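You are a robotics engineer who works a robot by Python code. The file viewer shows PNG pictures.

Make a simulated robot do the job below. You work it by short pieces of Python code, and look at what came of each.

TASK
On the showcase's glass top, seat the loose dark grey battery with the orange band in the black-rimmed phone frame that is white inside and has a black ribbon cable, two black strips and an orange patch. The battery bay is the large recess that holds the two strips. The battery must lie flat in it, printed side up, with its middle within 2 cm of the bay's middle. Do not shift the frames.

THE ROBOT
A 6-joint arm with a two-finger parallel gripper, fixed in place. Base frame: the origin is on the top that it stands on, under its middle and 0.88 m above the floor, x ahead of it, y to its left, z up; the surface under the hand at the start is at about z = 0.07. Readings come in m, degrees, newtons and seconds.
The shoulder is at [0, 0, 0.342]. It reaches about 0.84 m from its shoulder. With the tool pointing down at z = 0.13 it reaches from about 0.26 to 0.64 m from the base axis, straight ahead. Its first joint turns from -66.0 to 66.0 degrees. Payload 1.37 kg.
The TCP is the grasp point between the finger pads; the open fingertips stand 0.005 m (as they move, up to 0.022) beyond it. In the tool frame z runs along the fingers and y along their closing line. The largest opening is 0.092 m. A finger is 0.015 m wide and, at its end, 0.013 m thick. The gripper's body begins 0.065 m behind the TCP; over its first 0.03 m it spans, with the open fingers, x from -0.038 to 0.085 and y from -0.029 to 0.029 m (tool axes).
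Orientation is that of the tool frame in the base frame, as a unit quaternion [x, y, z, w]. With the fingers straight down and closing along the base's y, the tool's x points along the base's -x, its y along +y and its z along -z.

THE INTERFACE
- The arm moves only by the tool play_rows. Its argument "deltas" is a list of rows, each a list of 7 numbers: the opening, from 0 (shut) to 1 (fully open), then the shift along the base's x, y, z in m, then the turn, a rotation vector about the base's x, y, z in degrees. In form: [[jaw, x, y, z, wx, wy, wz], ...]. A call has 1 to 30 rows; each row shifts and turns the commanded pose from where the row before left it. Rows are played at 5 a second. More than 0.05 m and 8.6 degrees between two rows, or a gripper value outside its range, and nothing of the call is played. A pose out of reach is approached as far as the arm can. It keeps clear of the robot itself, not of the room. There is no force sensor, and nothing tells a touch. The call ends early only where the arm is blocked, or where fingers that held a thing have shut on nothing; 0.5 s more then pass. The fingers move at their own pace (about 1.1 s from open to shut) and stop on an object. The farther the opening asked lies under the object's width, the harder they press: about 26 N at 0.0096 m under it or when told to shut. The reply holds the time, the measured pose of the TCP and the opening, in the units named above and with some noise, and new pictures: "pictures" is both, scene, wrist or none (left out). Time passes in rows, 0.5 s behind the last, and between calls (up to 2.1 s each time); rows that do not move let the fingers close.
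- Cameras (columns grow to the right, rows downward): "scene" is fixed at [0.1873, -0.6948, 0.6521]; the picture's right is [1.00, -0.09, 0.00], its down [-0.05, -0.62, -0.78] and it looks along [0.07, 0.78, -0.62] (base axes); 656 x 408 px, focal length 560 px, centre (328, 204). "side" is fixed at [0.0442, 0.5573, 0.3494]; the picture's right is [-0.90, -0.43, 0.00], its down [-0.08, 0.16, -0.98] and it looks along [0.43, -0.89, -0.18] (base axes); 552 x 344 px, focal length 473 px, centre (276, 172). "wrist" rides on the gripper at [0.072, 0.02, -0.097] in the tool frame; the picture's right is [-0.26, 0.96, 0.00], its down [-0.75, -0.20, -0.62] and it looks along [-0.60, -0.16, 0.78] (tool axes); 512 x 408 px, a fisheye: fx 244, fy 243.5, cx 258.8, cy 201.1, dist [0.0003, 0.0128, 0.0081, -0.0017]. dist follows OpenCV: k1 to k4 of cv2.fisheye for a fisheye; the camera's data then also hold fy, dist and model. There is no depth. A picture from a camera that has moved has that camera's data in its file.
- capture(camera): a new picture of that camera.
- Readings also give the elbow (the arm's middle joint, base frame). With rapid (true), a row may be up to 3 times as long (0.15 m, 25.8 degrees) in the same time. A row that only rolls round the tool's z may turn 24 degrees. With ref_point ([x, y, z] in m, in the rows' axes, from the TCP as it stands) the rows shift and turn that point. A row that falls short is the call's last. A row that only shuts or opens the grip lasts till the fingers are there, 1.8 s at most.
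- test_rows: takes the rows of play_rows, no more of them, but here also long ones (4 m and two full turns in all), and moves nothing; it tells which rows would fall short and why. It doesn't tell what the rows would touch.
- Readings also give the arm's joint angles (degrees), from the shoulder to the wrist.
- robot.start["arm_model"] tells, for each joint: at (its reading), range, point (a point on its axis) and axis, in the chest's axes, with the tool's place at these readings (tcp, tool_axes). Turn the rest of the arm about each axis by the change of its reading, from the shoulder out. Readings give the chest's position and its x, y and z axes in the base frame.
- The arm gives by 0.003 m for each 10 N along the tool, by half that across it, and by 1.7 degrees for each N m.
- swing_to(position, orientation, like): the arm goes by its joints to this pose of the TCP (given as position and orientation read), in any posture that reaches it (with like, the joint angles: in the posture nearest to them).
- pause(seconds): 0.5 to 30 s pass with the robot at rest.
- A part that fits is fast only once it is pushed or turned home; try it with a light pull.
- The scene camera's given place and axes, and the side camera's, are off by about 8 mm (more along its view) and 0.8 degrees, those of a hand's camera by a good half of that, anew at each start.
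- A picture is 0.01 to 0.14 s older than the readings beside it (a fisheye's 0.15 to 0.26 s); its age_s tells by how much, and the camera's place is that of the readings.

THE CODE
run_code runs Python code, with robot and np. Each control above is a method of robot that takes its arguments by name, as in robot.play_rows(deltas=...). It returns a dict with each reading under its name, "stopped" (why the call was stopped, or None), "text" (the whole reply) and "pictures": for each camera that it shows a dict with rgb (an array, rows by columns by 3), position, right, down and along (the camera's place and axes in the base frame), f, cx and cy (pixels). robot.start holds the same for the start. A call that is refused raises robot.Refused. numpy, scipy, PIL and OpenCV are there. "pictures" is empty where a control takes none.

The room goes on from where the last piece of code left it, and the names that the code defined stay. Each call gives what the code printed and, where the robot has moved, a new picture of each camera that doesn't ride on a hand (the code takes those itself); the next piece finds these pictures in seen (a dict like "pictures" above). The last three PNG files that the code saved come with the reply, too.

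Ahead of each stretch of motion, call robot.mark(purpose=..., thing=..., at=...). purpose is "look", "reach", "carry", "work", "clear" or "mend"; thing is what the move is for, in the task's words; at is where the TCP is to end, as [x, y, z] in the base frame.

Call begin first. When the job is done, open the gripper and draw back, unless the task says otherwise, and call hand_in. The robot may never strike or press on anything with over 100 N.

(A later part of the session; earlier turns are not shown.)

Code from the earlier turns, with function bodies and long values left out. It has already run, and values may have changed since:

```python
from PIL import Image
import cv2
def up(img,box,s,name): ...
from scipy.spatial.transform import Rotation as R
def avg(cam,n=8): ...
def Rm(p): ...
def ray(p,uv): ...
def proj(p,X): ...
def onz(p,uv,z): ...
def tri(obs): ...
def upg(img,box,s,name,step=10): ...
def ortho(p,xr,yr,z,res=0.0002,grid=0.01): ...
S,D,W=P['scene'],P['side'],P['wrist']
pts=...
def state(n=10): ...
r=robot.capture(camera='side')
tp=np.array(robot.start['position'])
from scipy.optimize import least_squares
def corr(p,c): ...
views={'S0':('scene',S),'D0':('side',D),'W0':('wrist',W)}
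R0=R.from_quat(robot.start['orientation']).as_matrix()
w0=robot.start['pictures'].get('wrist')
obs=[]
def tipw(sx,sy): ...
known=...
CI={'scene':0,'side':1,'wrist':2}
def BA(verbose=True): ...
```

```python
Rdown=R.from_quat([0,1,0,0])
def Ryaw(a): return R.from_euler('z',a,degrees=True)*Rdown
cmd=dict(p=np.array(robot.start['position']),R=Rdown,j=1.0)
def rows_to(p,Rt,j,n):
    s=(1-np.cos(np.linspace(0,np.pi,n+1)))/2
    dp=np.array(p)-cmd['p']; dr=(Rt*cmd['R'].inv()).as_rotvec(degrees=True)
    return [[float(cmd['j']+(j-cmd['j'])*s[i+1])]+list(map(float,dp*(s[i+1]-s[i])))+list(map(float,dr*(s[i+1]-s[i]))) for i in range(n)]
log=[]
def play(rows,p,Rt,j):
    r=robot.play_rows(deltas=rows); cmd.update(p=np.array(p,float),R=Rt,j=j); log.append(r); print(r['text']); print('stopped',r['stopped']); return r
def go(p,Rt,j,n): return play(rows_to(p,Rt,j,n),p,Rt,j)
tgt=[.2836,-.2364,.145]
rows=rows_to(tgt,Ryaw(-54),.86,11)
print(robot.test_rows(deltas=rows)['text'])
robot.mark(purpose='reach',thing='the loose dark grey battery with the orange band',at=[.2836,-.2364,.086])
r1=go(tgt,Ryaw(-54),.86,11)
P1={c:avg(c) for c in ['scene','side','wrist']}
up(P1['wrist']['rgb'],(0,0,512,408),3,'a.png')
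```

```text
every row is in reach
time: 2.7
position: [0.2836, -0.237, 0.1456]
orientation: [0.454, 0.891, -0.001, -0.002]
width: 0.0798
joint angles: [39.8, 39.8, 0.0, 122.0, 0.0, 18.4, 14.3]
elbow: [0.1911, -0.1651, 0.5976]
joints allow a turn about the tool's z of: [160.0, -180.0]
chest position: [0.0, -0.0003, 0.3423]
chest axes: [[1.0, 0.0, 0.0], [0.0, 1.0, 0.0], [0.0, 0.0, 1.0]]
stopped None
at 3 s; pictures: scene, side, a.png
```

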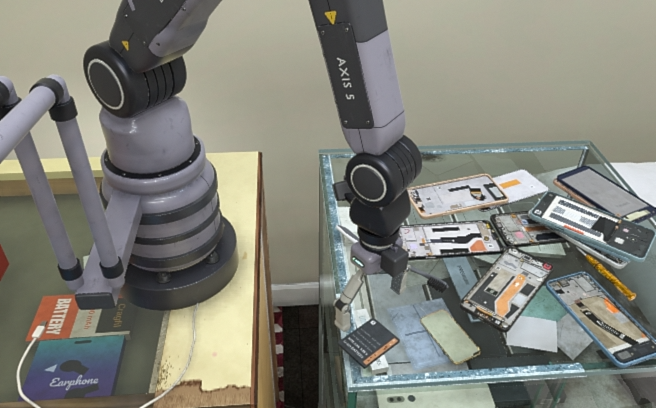

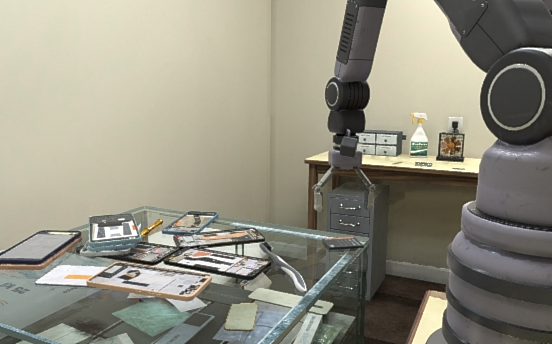

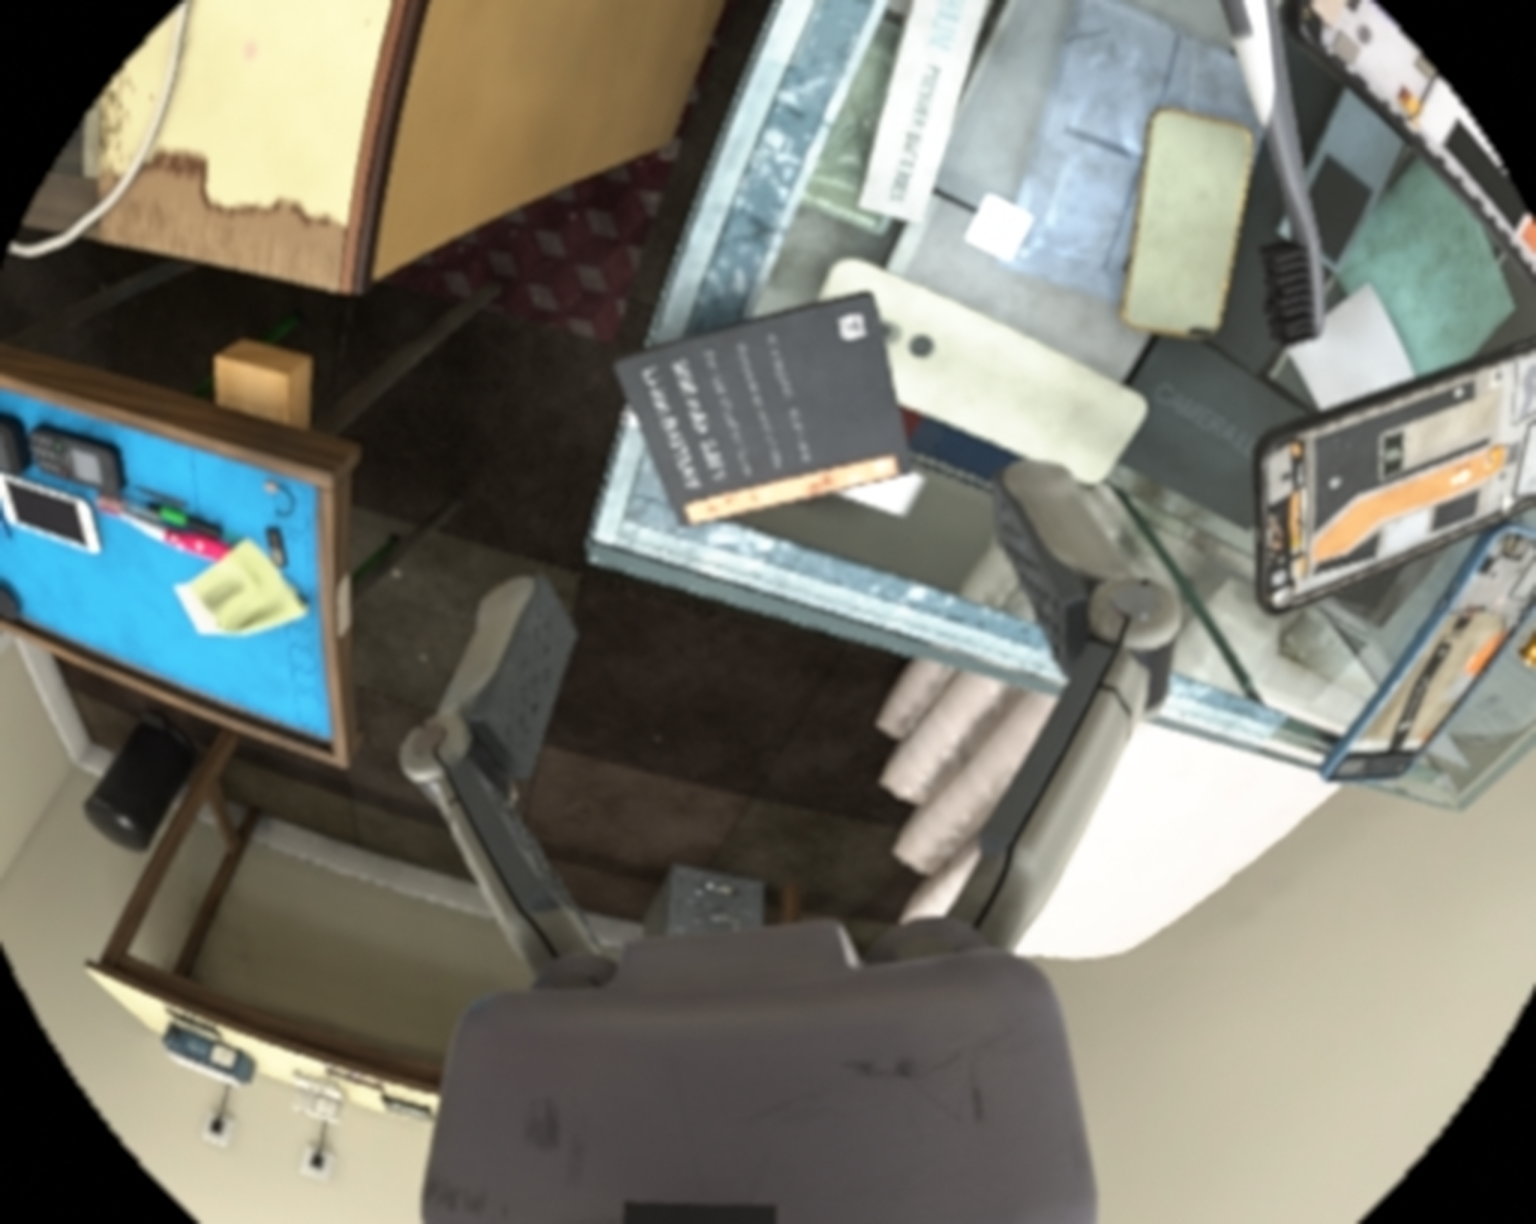

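```python
W1=P1['wrist']
print([robot.capture(camera='wrist')['pictures']['wrist']['position'] for i in range(3)])
upg(W1['rgb'],(195,88,315,183),10,'a.png')
upg(P1['side']['rgb'],(300,155,390,260),11,'b.png')
upg(W1['rgb'],(145,140,375,235),6,'c.png')
```

```text
[array([ 0.2583, -0.1663,  0.2432]), array([ 0.2583, -0.1663,  0.2432]), array([ 0.2583, -0.1663,  0.2432])]
at 3 s; pictures: a.png, b.png, c.png
```

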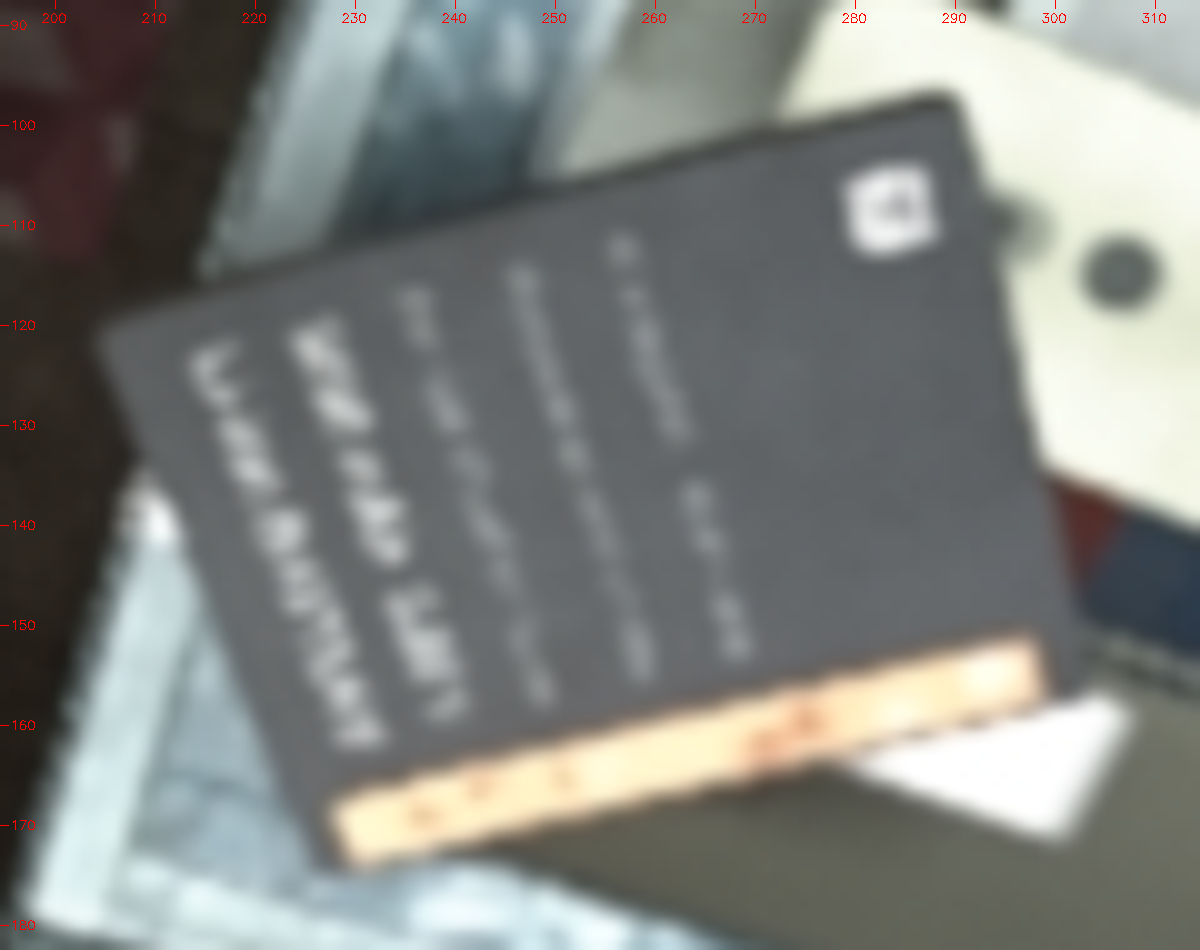

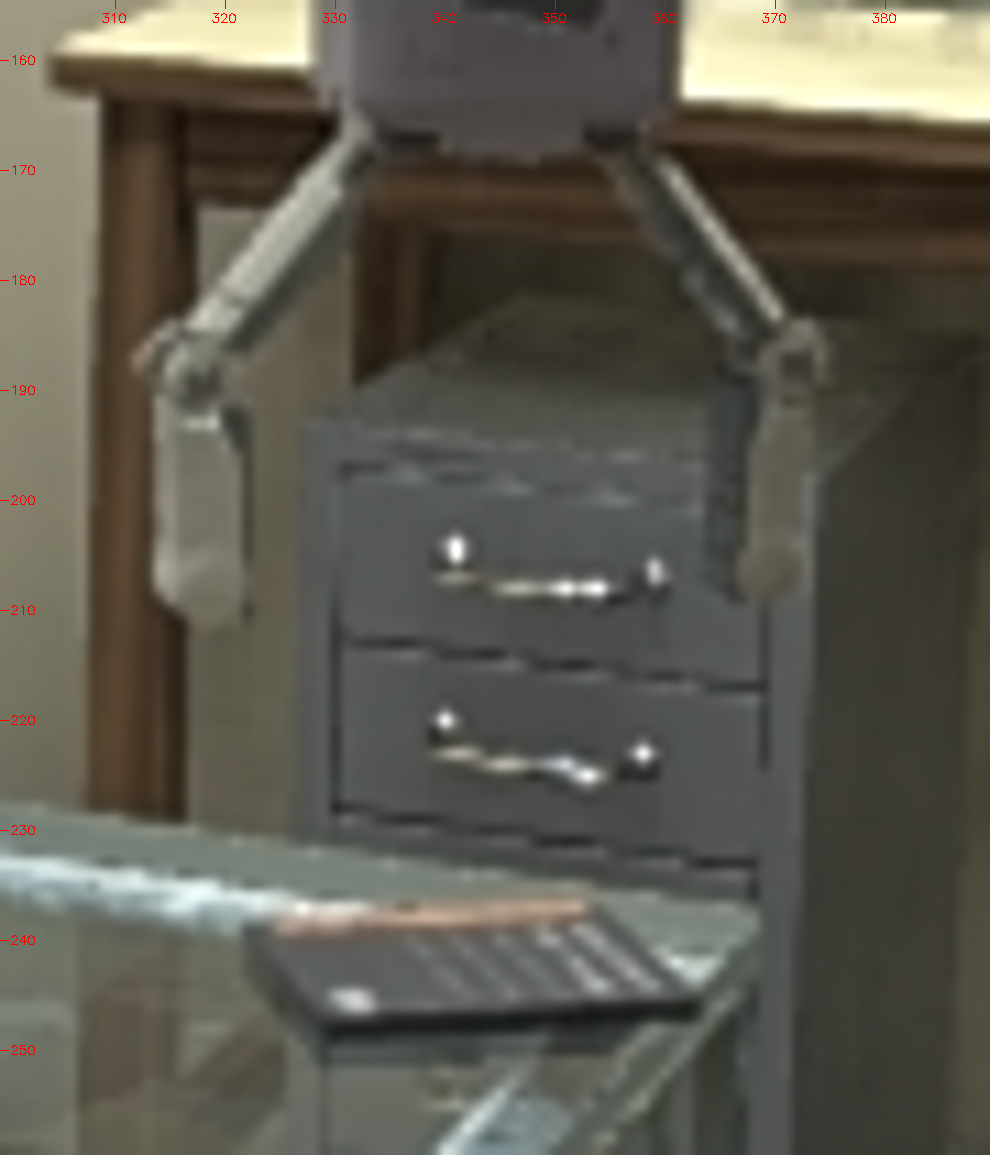

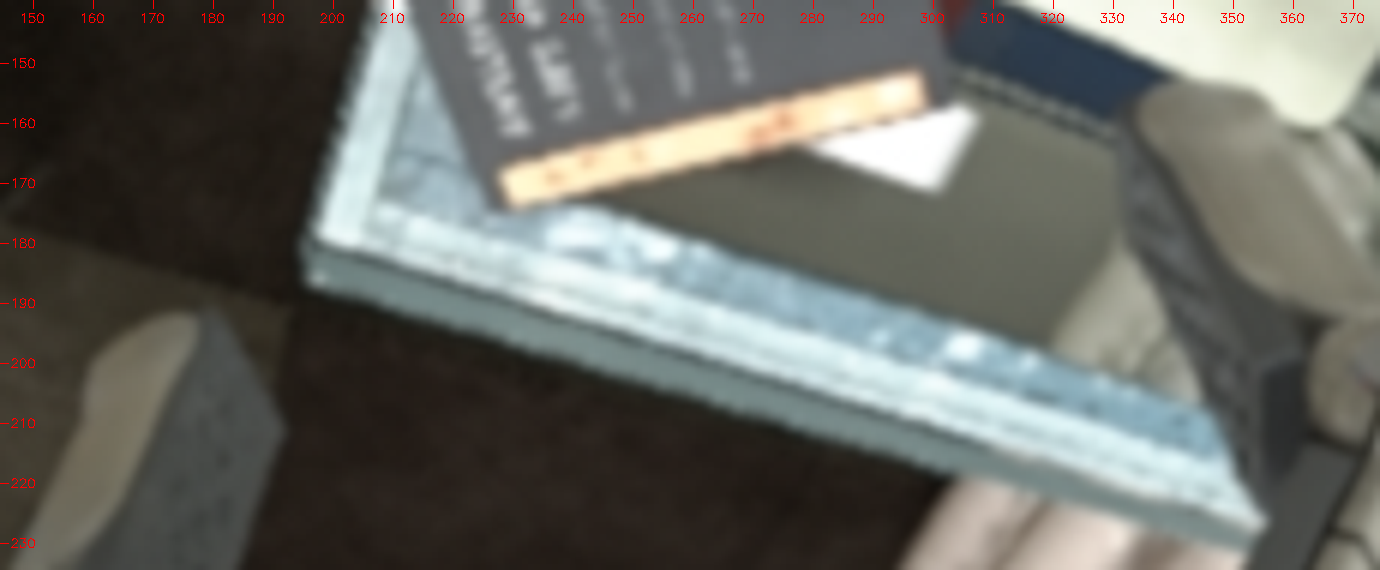

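```python
views['W1']=('wrist',W1); views['D1']=('side',P1['side']); views['S1']=('scene',P1['scene'])
obs+=[('W1','qr',(283.6,108.4),.4),('W1','cQR',(290.7,98.2),.7),('W1','cOut',(203.6,120.7),.7),('W1','cB1',(226.8,175.8),.7),('W1','cB2',(304.2,157),.7)]
# automatic matches on things lying on the glass, via top-down patches
def patch(p,c,h,res):
    g=np.arange(-h,h+res/2,res); Xg,Yg=np.meshgrid(c[0]+g,c[1]+g)
    uv=proj(p,np.stack([Xg,Yg,np.full_like(Xg,c[2])],-1)).astype(np.float32)
    return cv2.remap(p['rgb'],uv[...,0],uv[...,1],cv2.INTER_CUBIC)
def match(pa,pb,c,h=.009,m=.005,res=.0002):
    a=cv2.GaussianBlur(patch(pa,c,h,res),(0,0),3); b=cv2.GaussianBlur(patch(pb,c,h+m,res),(0,0),3)
    s=cv2.matchTemplate(b,a,cv2.TM_CCOEFF_NORMED); _,mx,_,l=cv2.minMaxLoc(s)
    d=np.array([l[0]*res-m,l[1]*res-m,0]); return mx,proj(pb,c+d),d
C,X=BA()
def V(k): return corr(views[k][1],C[CI[views[k][0]]])
def tipfit(vk,r,uvs):
    Rt=R.from_quat(r['orientation']).as_matrix(); p=np.array(r['position'])
    def f(x): return np.ravel([proj(V(vk),p+Rt@[sx*.0075,sy*x[0]/2,x[1]])-uv for (sx,sy),uv in uvs.items()])
    s=least_squares(f,[r['width'],.01]); return s.x,s.fun.round(1)
t1={(1,-1):(179.7,190.7),(-1,-1):(192.3,211.3),(1,1):(330.6,156),(-1,1):(331.2,179.5)}
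print(tipfit('W1',r1,t1))
print(tipfit('W0',robot.start,{(1,-1):(168.5,200.3),(-1,-1):(180,220),(1,1):(345.3,159),(-1,1):(346,183)}))
Image.fromarray(np.vstack([ortho(V(k),(.22,.56),(-.30,-.08),.073,.0004,.02) for k in ('W0','W1')])).save('a.png')
```

```text
cost 11.722888508431138 118
[[-0.2 -3.2  8.3]
 [ 5.1 -0.2 -1.7]
 [ 1.4 -1.7  5.1]] [[ 0.38  0.31 -0.63]
 [-0.19  0.06 -0.5 ]
 [-0.2   0.19  0.25]]
cB1 [ 273.9 -275.1   73.4] [0.6 1.2 1.8]
cB2 [ 324.8 -237.5   73.3] [0.8 0.9 1.8]
cOut [ 244.3 -235.3   73.4] [0.5 1.  1.9]
cQR [ 295.8 -198.7   72.7] [0.6 0.7 2. ]
coin [495.2 -54.8  73.8] [1.7 1.3 2. ]
dot [442.2 -55.2  73. ] [1.3 1.1 1.8]
hole [474.2 -29.   72.5] [1.5 1.2 1.9]
hole2 [496.7 -70.   72.1] [1.6 1.1 1.9]
lil [377.6 -63.5  72.9] [1.  0.9 1.8]
or [395.7 -52.4  73.7] [1.1 1.  1.8]
or2 [399.  -81.8  73.3] [1.1 0.9 1.8]
qr [ 294.3 -207.6   73.6] [0.5 0.6 1.8]
[-0.1 -0.8  0.7 -0.6 -0.5 -0.1  0.5  0.9 -0.2 -0.1 -0.4  0.3 -0.7 -0.5
 -0.5 -0.1  0.9 -0.4]
(array([0.08181036, 0.01276747]), array([-1.4,  0.5, -2.8, -0.3, -2.9, -0.4, -0.6,  0.2]))
(array([0.09226872, 0.00492179]), array([-0.3, -0.6,  0.5, -0.4, -0.2, -0.1,  0.8,  1. ]))
at 3 s; pictures: a.png
```

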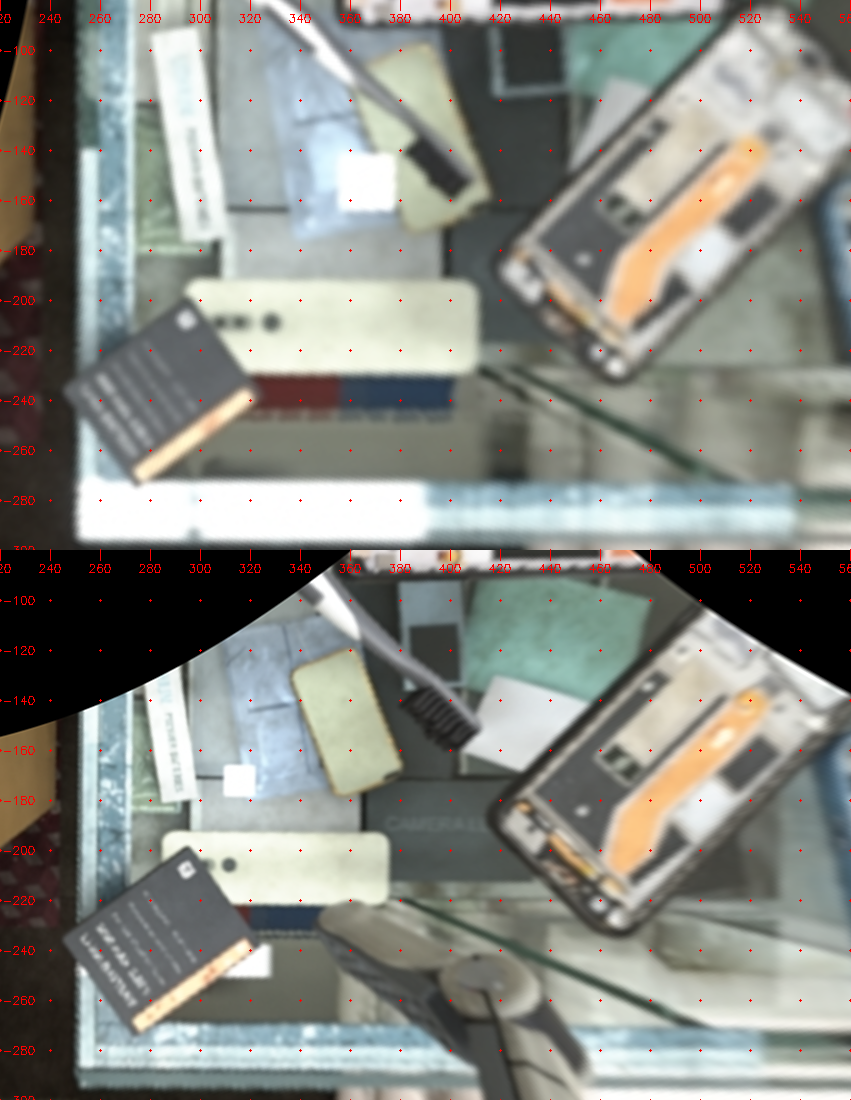

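```python
robot.mark(purpose='reach',thing='the loose dark grey battery with the orange band',at=[.2847,-.2364,.0865])
r2=go([.2847,-.2364,.0865],Ryaw(-53.8),.80,6)
P2={c:avg(c) for c in ['scene','side','wrist']}
W2=P2['wrist']
upg(W2['rgb'],(150,120,370,250),6,'a.png')
upg(P2['side']['rgb'],(300,190,390,265),13,'b.png')
upg(P2['scene']['rgb'],(320,285,420,385),10,'c.png')
```

```text
time: 4.3
position: [0.2839, -0.2378, 0.0875]
orientation: [0.454, 0.891, 0.0, -0.001]
width: 0.0736
joint angles: [39.9, 49.2, 0.0, 120.6, -0.1, 10.5, 14.2]
elbow: [0.2221, -0.186, 0.5519]
joints allow a turn about the tool's z of: [160.0, -190.0]
chest position: [0.0, -0.0003, 0.3423]
chest axes: [[1.0, 0.0, 0.0], [0.0, 1.0, 0.0], [0.0, 0.0, 1.0]]
stopped None
at 4 s; pictures: scene, side, a.png, b.png, c.png
```

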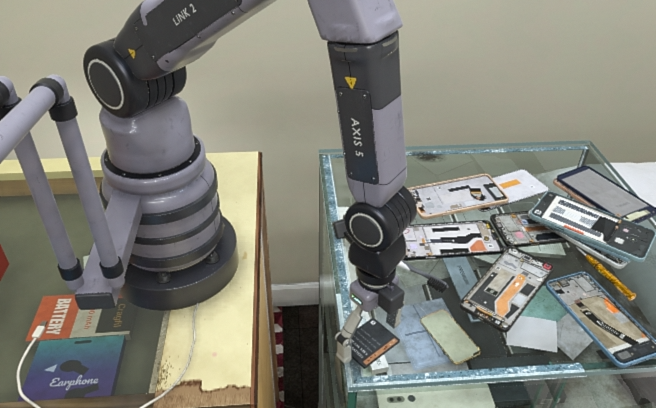

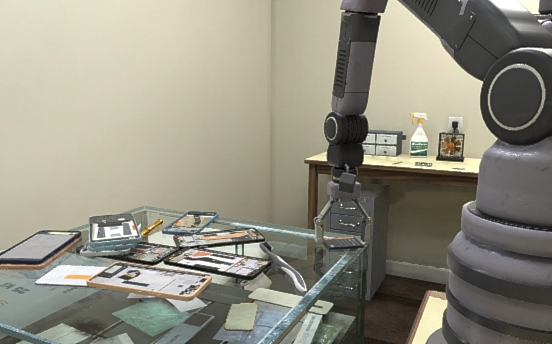

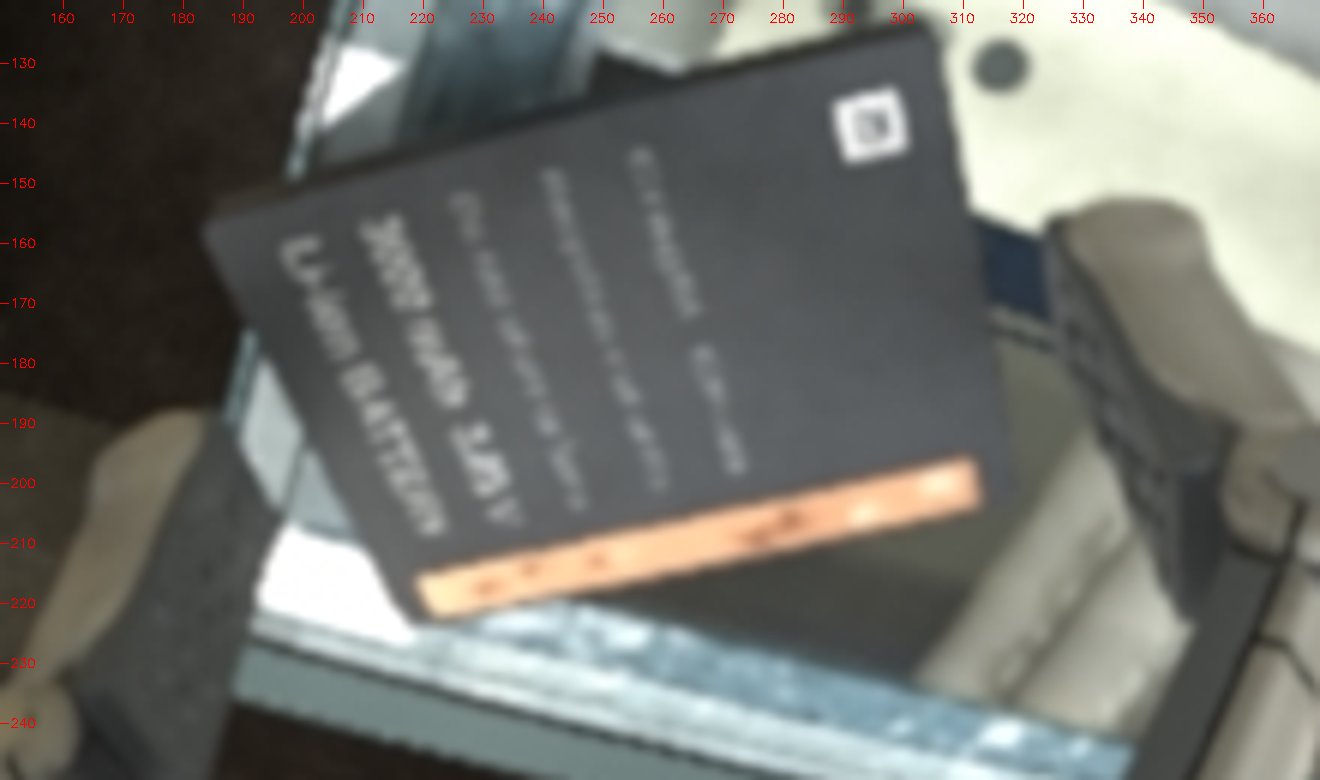

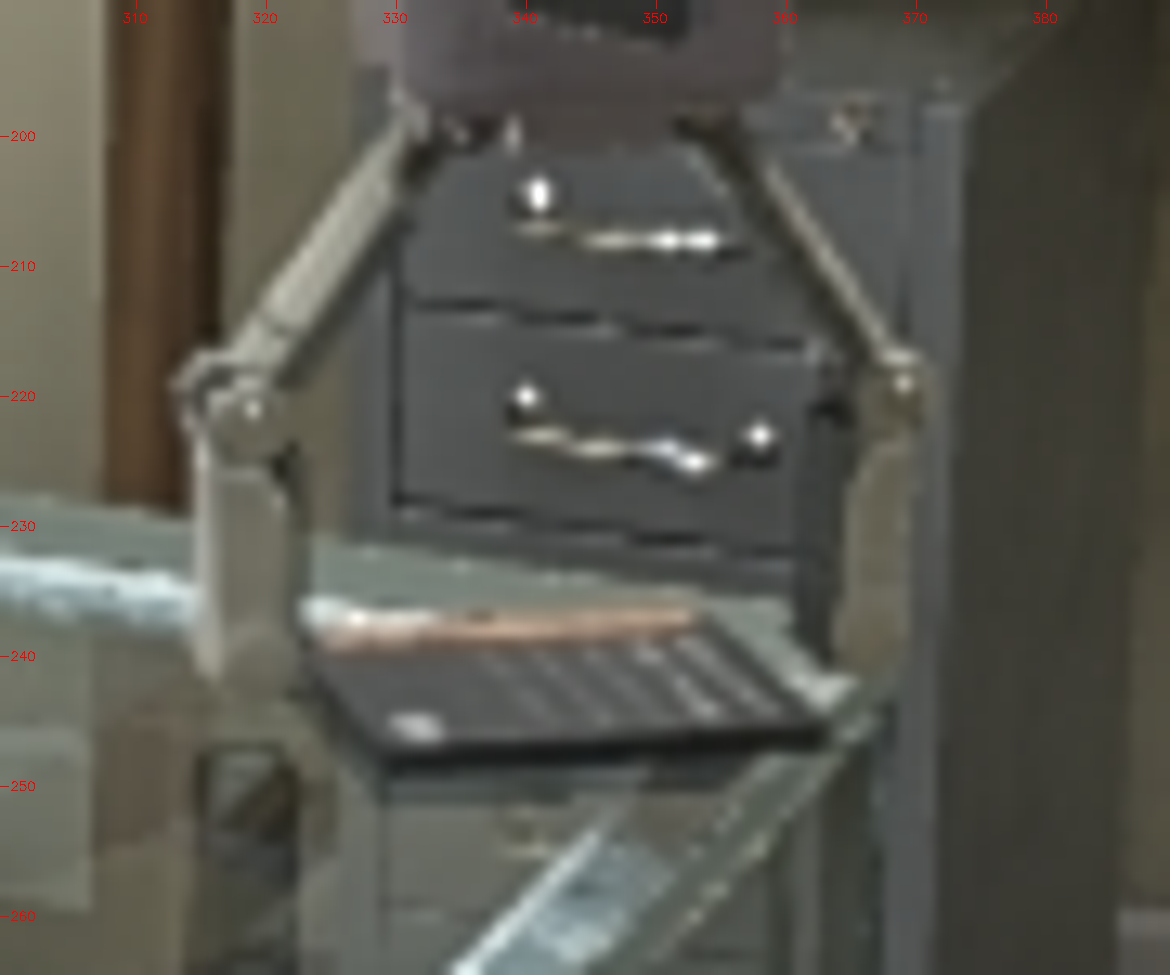

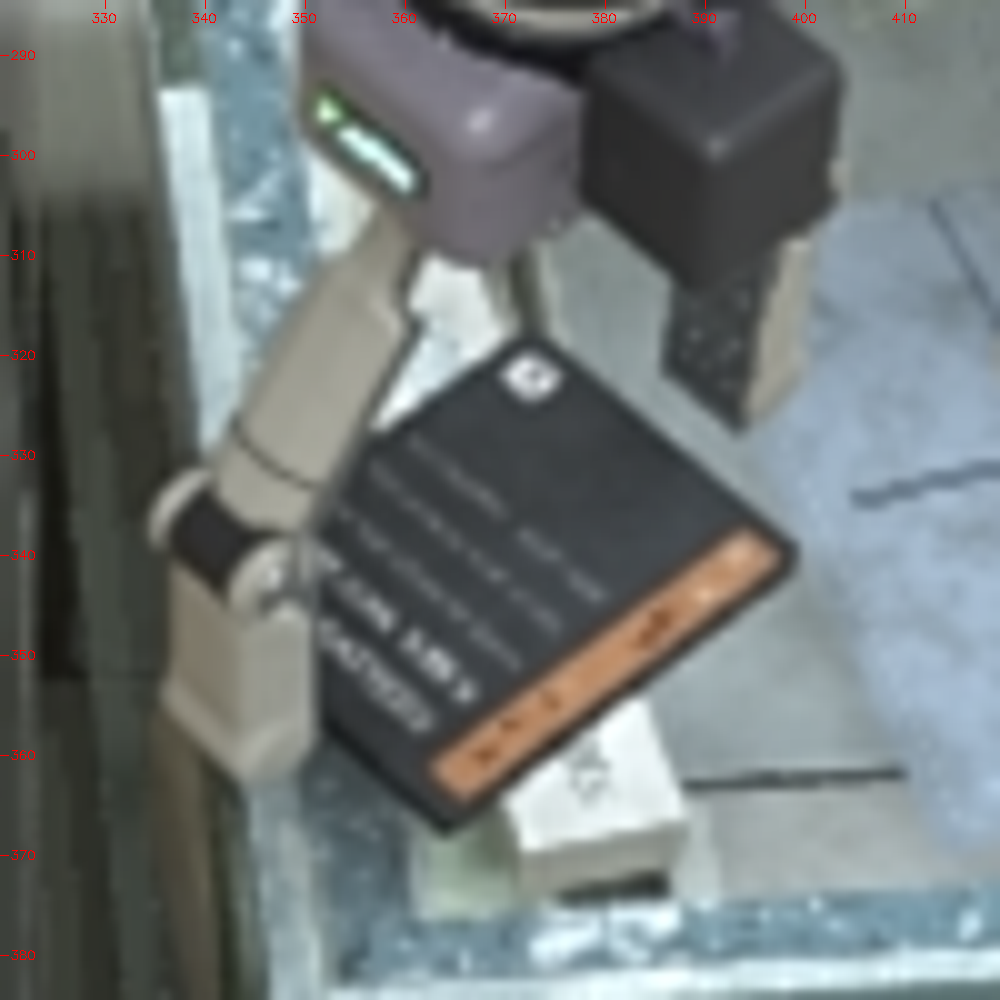

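```python
views['W2']=('wrist',W2); views['D2']=('side',P2['side']); views['S2']=('scene',P2['scene'])
obs+=[('W2','qr',(294.7,140.4),.5),('W2','cQR',(306,125.3),.8),('W2','cOut',(182.8,157.3),.8),('W2','cB1',(218.3,224),.8),('W2','cB2',(318.7,203),1),
('W2','tipA',(323.5,155.7),.8),('S2','tipA',(385.7,321.5),.6),('W2','tipB',(324.5,178),.8),('S2','tipB',(393.3,328.2),.6),('D2','tipA',(323,243.8),.8)]
# extra matches between the first two wrist views and the scene view
for i,c in enumerate([(.453,-.184,.073),(.468,-.164,.073),(.509,-.155,.073),(.48,-.135,.073),(.502,-.185,.073)]):
    c=np.array(c); 
    m1=match(V('W0'),V('W1'),c); m2=match(V('W0'),V('S0'),c); print(m1[0],m1[2],m2[0],m2[2])
    if min(m1[0],m2[0])>.8: obs+=[('W0','f%d'%i,proj(V('W0'),c),.5),('W1','f%d'%i,m1[1],.6),('S0','f%d'%i,m2[1],.5)]
C,X=BA()
t2={(1,-1):(186.5,187.7),(-1,-1):(197.3,206.5),(1,1):(323.5,155.7),(-1,1):(324.5,178)}
print(tipfit('W2',r2,t2))
for r_,w_ in [(robot.start,W),(r1,W1),(r2,W2)]:
    Rt=R.from_quat(r_['orientation']).as_matrix(); print(Rt.T@(w_['position']-r_['position']), (Rt.T@Rm(w_))[:,2])
for z in (.073,.074,.075):
    T=np.array([onz(V('W2'),uv,z) for uv in t2.values()]); print(z,T.mean(0),np.linalg.norm(T[:2].mean(0)-T[2:].mean(0)))
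B=np.array([X[k] for k in ['cQR','cOut','cB1','cB2']]); print(B.mean(0),np.linalg.norm(B-np.roll(B,1,0),axis=1))
```

```text
0.9809313416481018 [-0.0006 -0.0008  0.    ] 0.9436938762664795 [-0.0004  0.      0.    ]
0.9685096144676208 [-0.0002 -0.0008  0.    ] 0.9117301106452942 [0.0002 0.0004 0.    ]
0.9759541749954224 [-0.0002 -0.001   0.    ] 0.8953254818916321 [-0.0002 -0.0002  0.    ]
0.9516868591308594 [ 0.     -0.0014  0.    ] 0.9243094325065613 [-0.0002  0.      0.    ]
0.9944119453430176 [-0.001 -0.001  0.   ] 0.9617146253585815 [-0.0004  0.0002  0.    ]
cost 17.373768640587112 168
[[-1.3 -2.3  1.7]
 [ 5.8 -0.1 -7.5]
 [ 1.3 -2.   4.6]] [[ 0.35  0.34 -0.8 ]
 [-0.25 -0.03 -0.4 ]
 [-0.35  0.19  0.19]]
cB1 [ 274.4 -276.7   70.6] [0.5 0.9 1.1]
cB2 [ 325.6 -238.8   70.8] [0.7 0.8 1.2]
cOut [ 244.4 -236.6   70.7] [0.4 0.8 1.3]
cQR [ 296.4 -199.2   70.1] [0.5 0.5 1.4]
coin [497.3 -54.3  71.9] [1.5 1.2 1.5]
dot [443.8 -54.7  71. ] [1.2 0.9 1.4]
f0 [ 454.6 -184.8   71.2] [1.2 0.8 1.3]
f1 [ 469.9 -164.5   71.4] [1.3 0.8 1.3]
f2 [ 511.2 -155.6   71.3] [1.5 0.9 1.4]
f3 [ 481.7 -135.7   71.7] [1.4 0.9 1.4]
f4 [ 503.8 -185.8   71.4] [1.4 0.9 1.3]
hole [476.  -28.3  70.6] [1.3 1.  1.4]
hole2 [498.8 -69.6  70.1] [1.4 1.  1.4]
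lil [378.6 -63.2  70.7] [0.9 0.8 1.3]
or [396.9 -52.   71.6] [1.  0.8 1.4]
or2 [400.2 -81.6  71.2] [1.  0.8 1.4]
qr [ 294.7 -208.3   70.9] [0.4 0.5 1.2]
tipA [ 311.7 -209.8   71.9] [0.7 0.6 1.3]
tipB [ 319.3 -221.7   71.8] [0.8 0.7 1.3]
[ 0.4 -1.   1.1 -0.8 -0.7  0.1  0.3  1.  -0.1 -0.2 -0.5  0.3 -0.7 -0.8
 -0.5 -0.3  1.  -0.6]
(array([0.07475788, 0.01482144]), array([-2.4, -0.8, -2.3,  0.4, -3. , -0.8, -0.7,  0.8]))
[ 0.0717  0.0193 -0.0974] [-0.6037 -0.1627  0.7804]
[ 0.07232802  0.02073568 -0.09748348] [-0.6008923  -0.16177587  0.78279393]
[ 0.0716012   0.0210288  -0.09639169] [-0.60191116 -0.16425829  0.7814781 ]
0.073 [ 0.28488302 -0.23717572  0.073     ] 0.07420428248355726
0.074 [ 0.28465519 -0.23652753  0.074     ] 0.07350549462476354
0.075 [ 0.28442737 -0.23587935  0.075     ] 0.07280670676596974
[ 0.28519964 -0.23783456  0.07055434] [0.04915548 0.0641395  0.05009795 0.06375017]
at 4 s; pictures: none, as the robot has not moved
```

```python
robot.mark(purpose='reach',thing='the loose dark grey battery with the orange band',at=[.2847,-.2364,.0845])
rows=[[.765,0,0,-.001,0,0,0],[.725,0,0,-.001,0,0,0],[.67,0,0,0,0,0,0],[.61,0,0,0,0,0,0]]
r3=play(rows,[.2847,-.2364,.0845],cmd['R'],.61)
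P3={c:avg(c) for c in ['scene','side','wrist']}
W3=P3['wrist']
upg(W3['rgb'],(150,120,370,250),6,'a.png')
upg(P3['side']['rgb'],(300,190,390,265),13,'b.png')
upg(P3['scene']['rgb'],(320,285,420,385),10,'c.png')
```

```text
time: 5.6
position: [0.2839, -0.2372, 0.0863]
orientation: [0.454, 0.891, 0.0, -0.001]
width: 0.0642
joint angles: [39.9, 49.5, 0.0, 120.6, 0.1, 10.2, 14.0]
elbow: [0.2244, -0.1895, 0.5536]
joints allow a turn about the tool's z of: [160.0, -190.0]
chest position: [0.0, -0.0003, 0.3423]
chest axes: [[1.0, 0.0, 0.0], [0.0, 1.0, 0.0], [0.0, 0.0, 1.0]]
stopped None
at 6 s; pictures: scene, side, a.png, b.png, c.png
```

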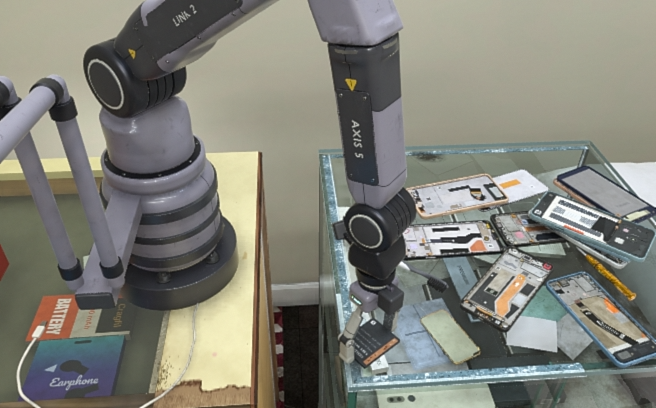

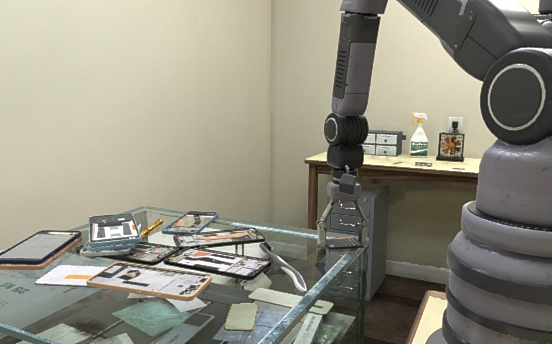

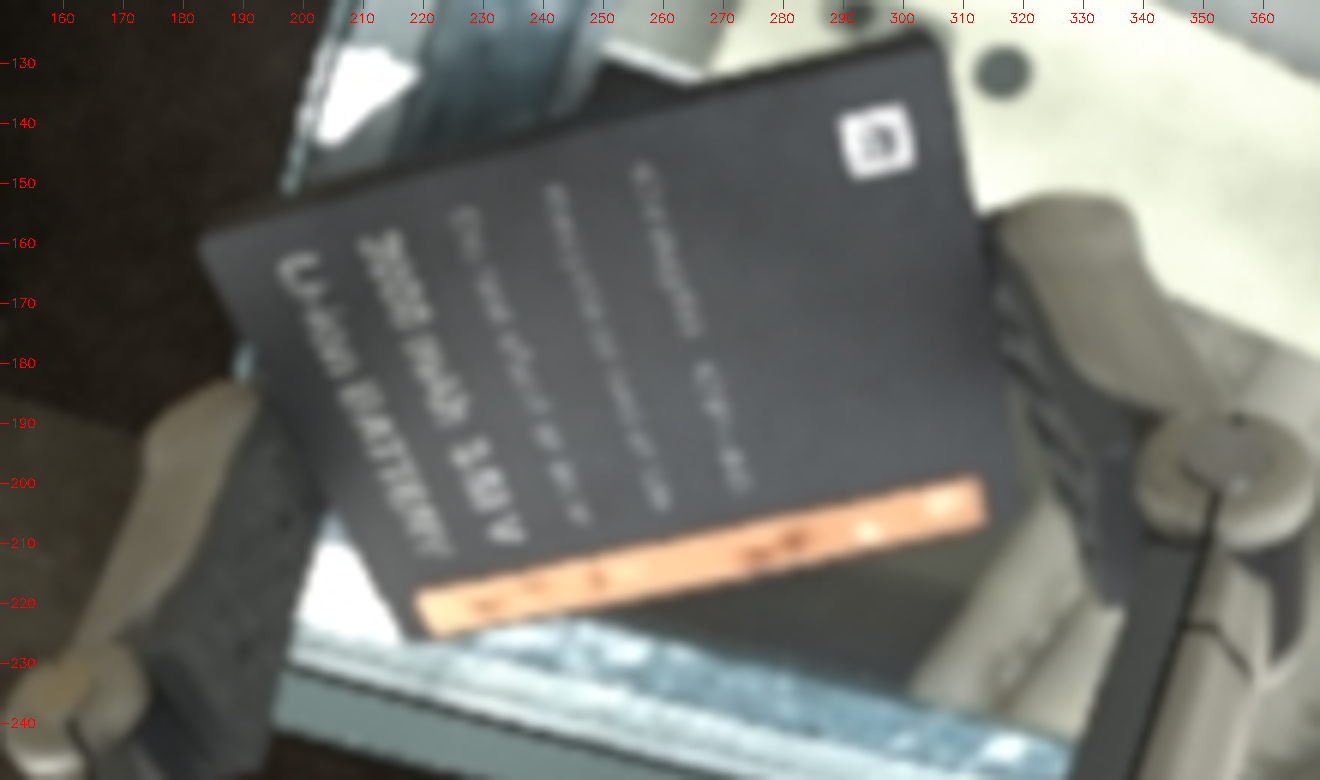

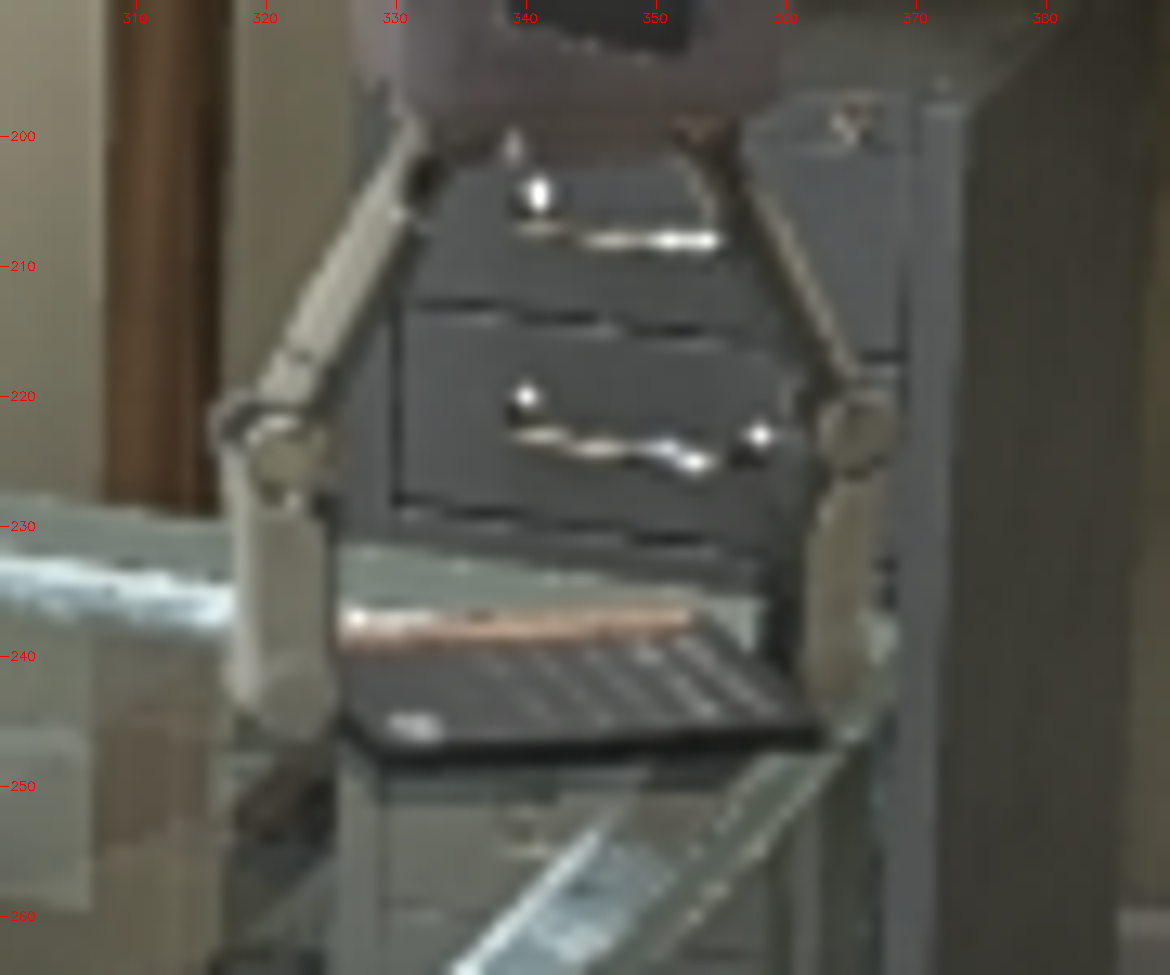

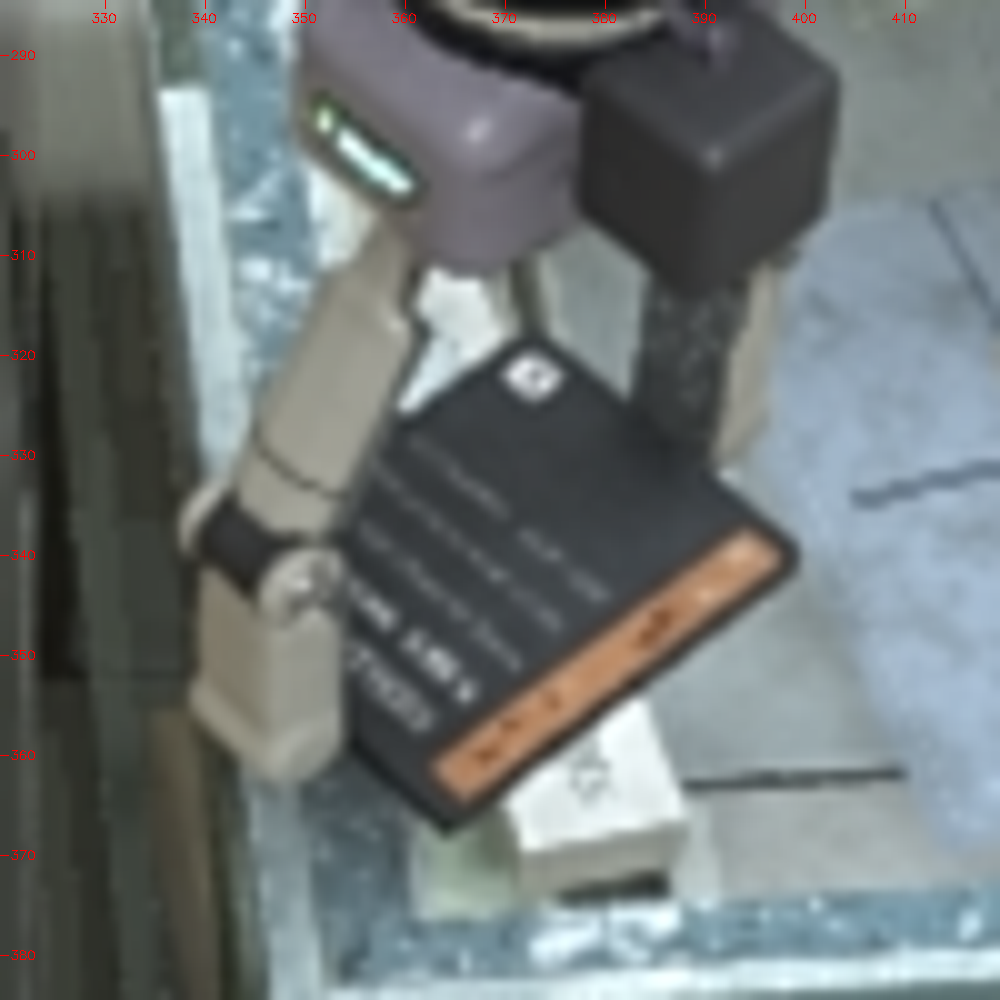

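```python
Image.fromarray(np.vstack([ortho(V(k),(.34,.54),(-.105,-.005),.0708,.0002,.01) for k in ('W0','S0','D0')])).save('a.png')
```

```text
at 6 s; pictures: a.png
```

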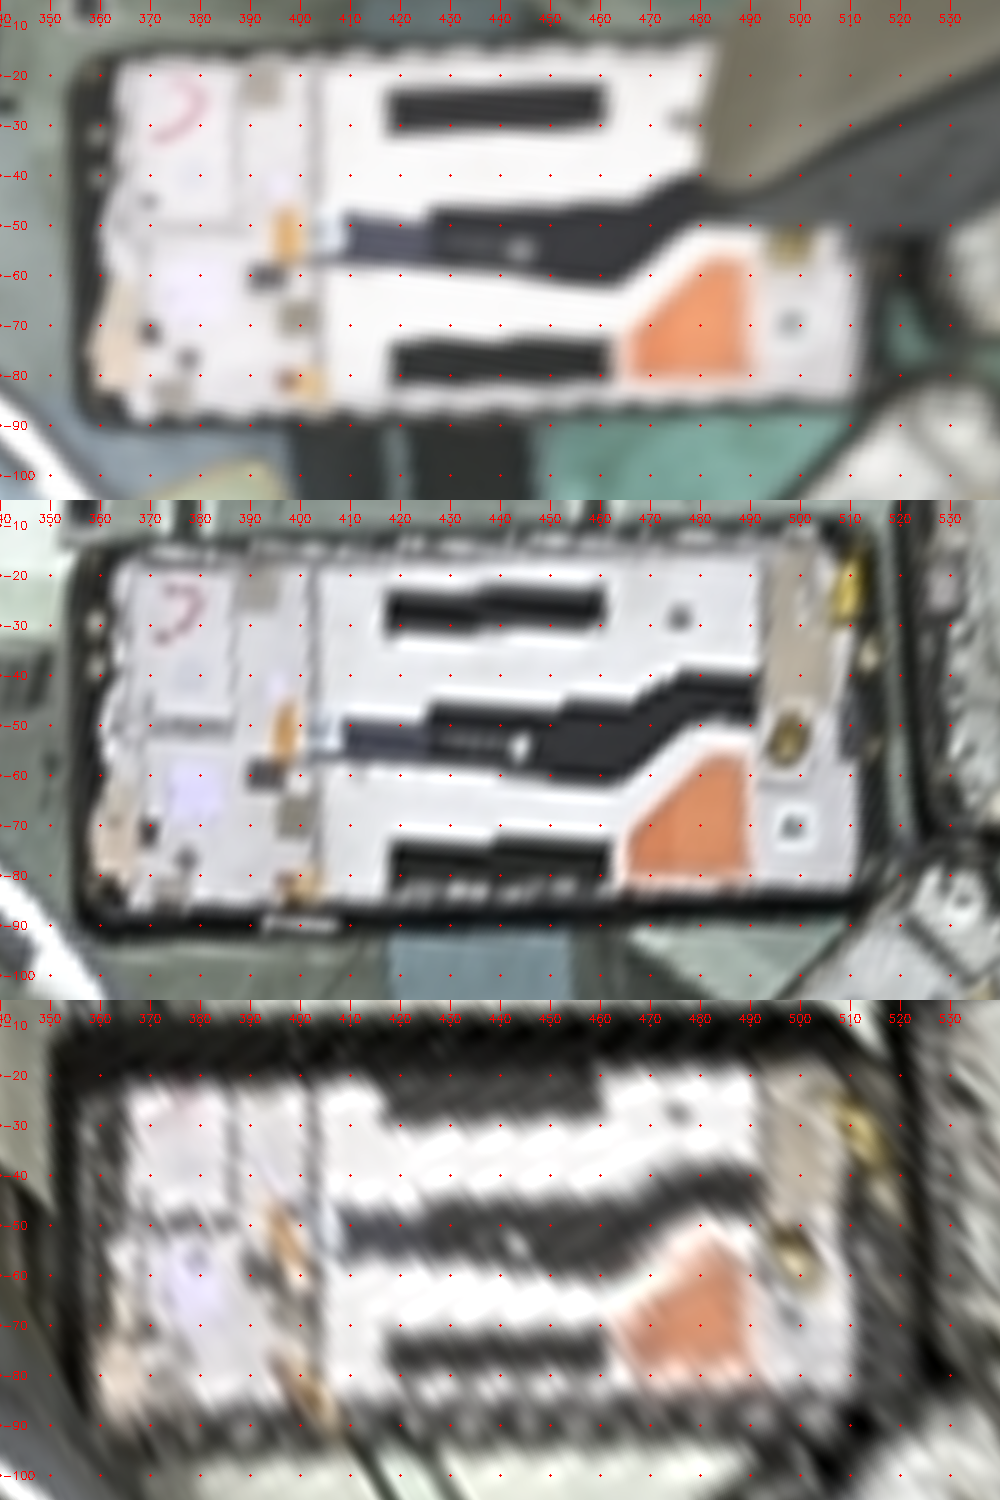

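```python
n=13
t=np.linspace(0,1,n+1)
def ss(a,b): u=np.clip((t-a)/(b-a),0,1); return (1-np.cos(np.pi*u))/2
p0=cmd['p']; p1=np.array([.4465,-.051,.110]); 
sxy=ss(.12,.93); z=p0[2]+(.135-p0[2])*ss(0,.38)+(p1[2]-.135)*ss(.65,1)
path=np.c_[p0[0]+(p1[0]-p0[0])*sxy,p0[1]+(p1[1]-p0[1])*sxy,z]; yaw=-53.8+(-88.7+53.8)*sxy
rows=[[.61]+list(map(float,path[i+1]-path[i]))+[0,0,float(yaw[i+1]-yaw[i])] for i in range(n)]
print(robot.test_rows(deltas=rows)['text'])
robot.mark(purpose='carry',thing='the battery, to the battery bay of the black-rimmed phone frame',at=[.4465,-.051,.0895])
r4=play(rows,p1,Ryaw(-88.7),.61)
P4={c:avg(c) for c in ['scene','side','wrist']}
W4=P4['wrist']
upg(W4['rgb'],(110,60,430,270),4,'a.png',20)
upg(P4['side']['rgb'],(155,200,285,290),10,'b.png')
upg(P4['scene']['rgb'],(385,170,515,270),10,'c.png')
```

```text
every row is in reach
time: 8.7
position: [0.4478, -0.0529, 0.1095]
orientation: [0.7, 0.714, 0.003, -0.001]
width: 0.0642
joint angles: [6.7, 51.2, 0.0, 102.6, 0.7, 26.1, 81.5]
elbow: [0.2965, -0.0338, 0.544]
joints allow a turn about the tool's z of: [90.0, -250.0]
chest position: [0.0, -0.0003, 0.3423]
chest axes: [[1.0, 0.0, 0.0], [0.0, 1.0, 0.0], [0.0, 0.0, 1.0]]
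stopped None
at 9 s; pictures: scene, side, a.png, b.png, c.png
```

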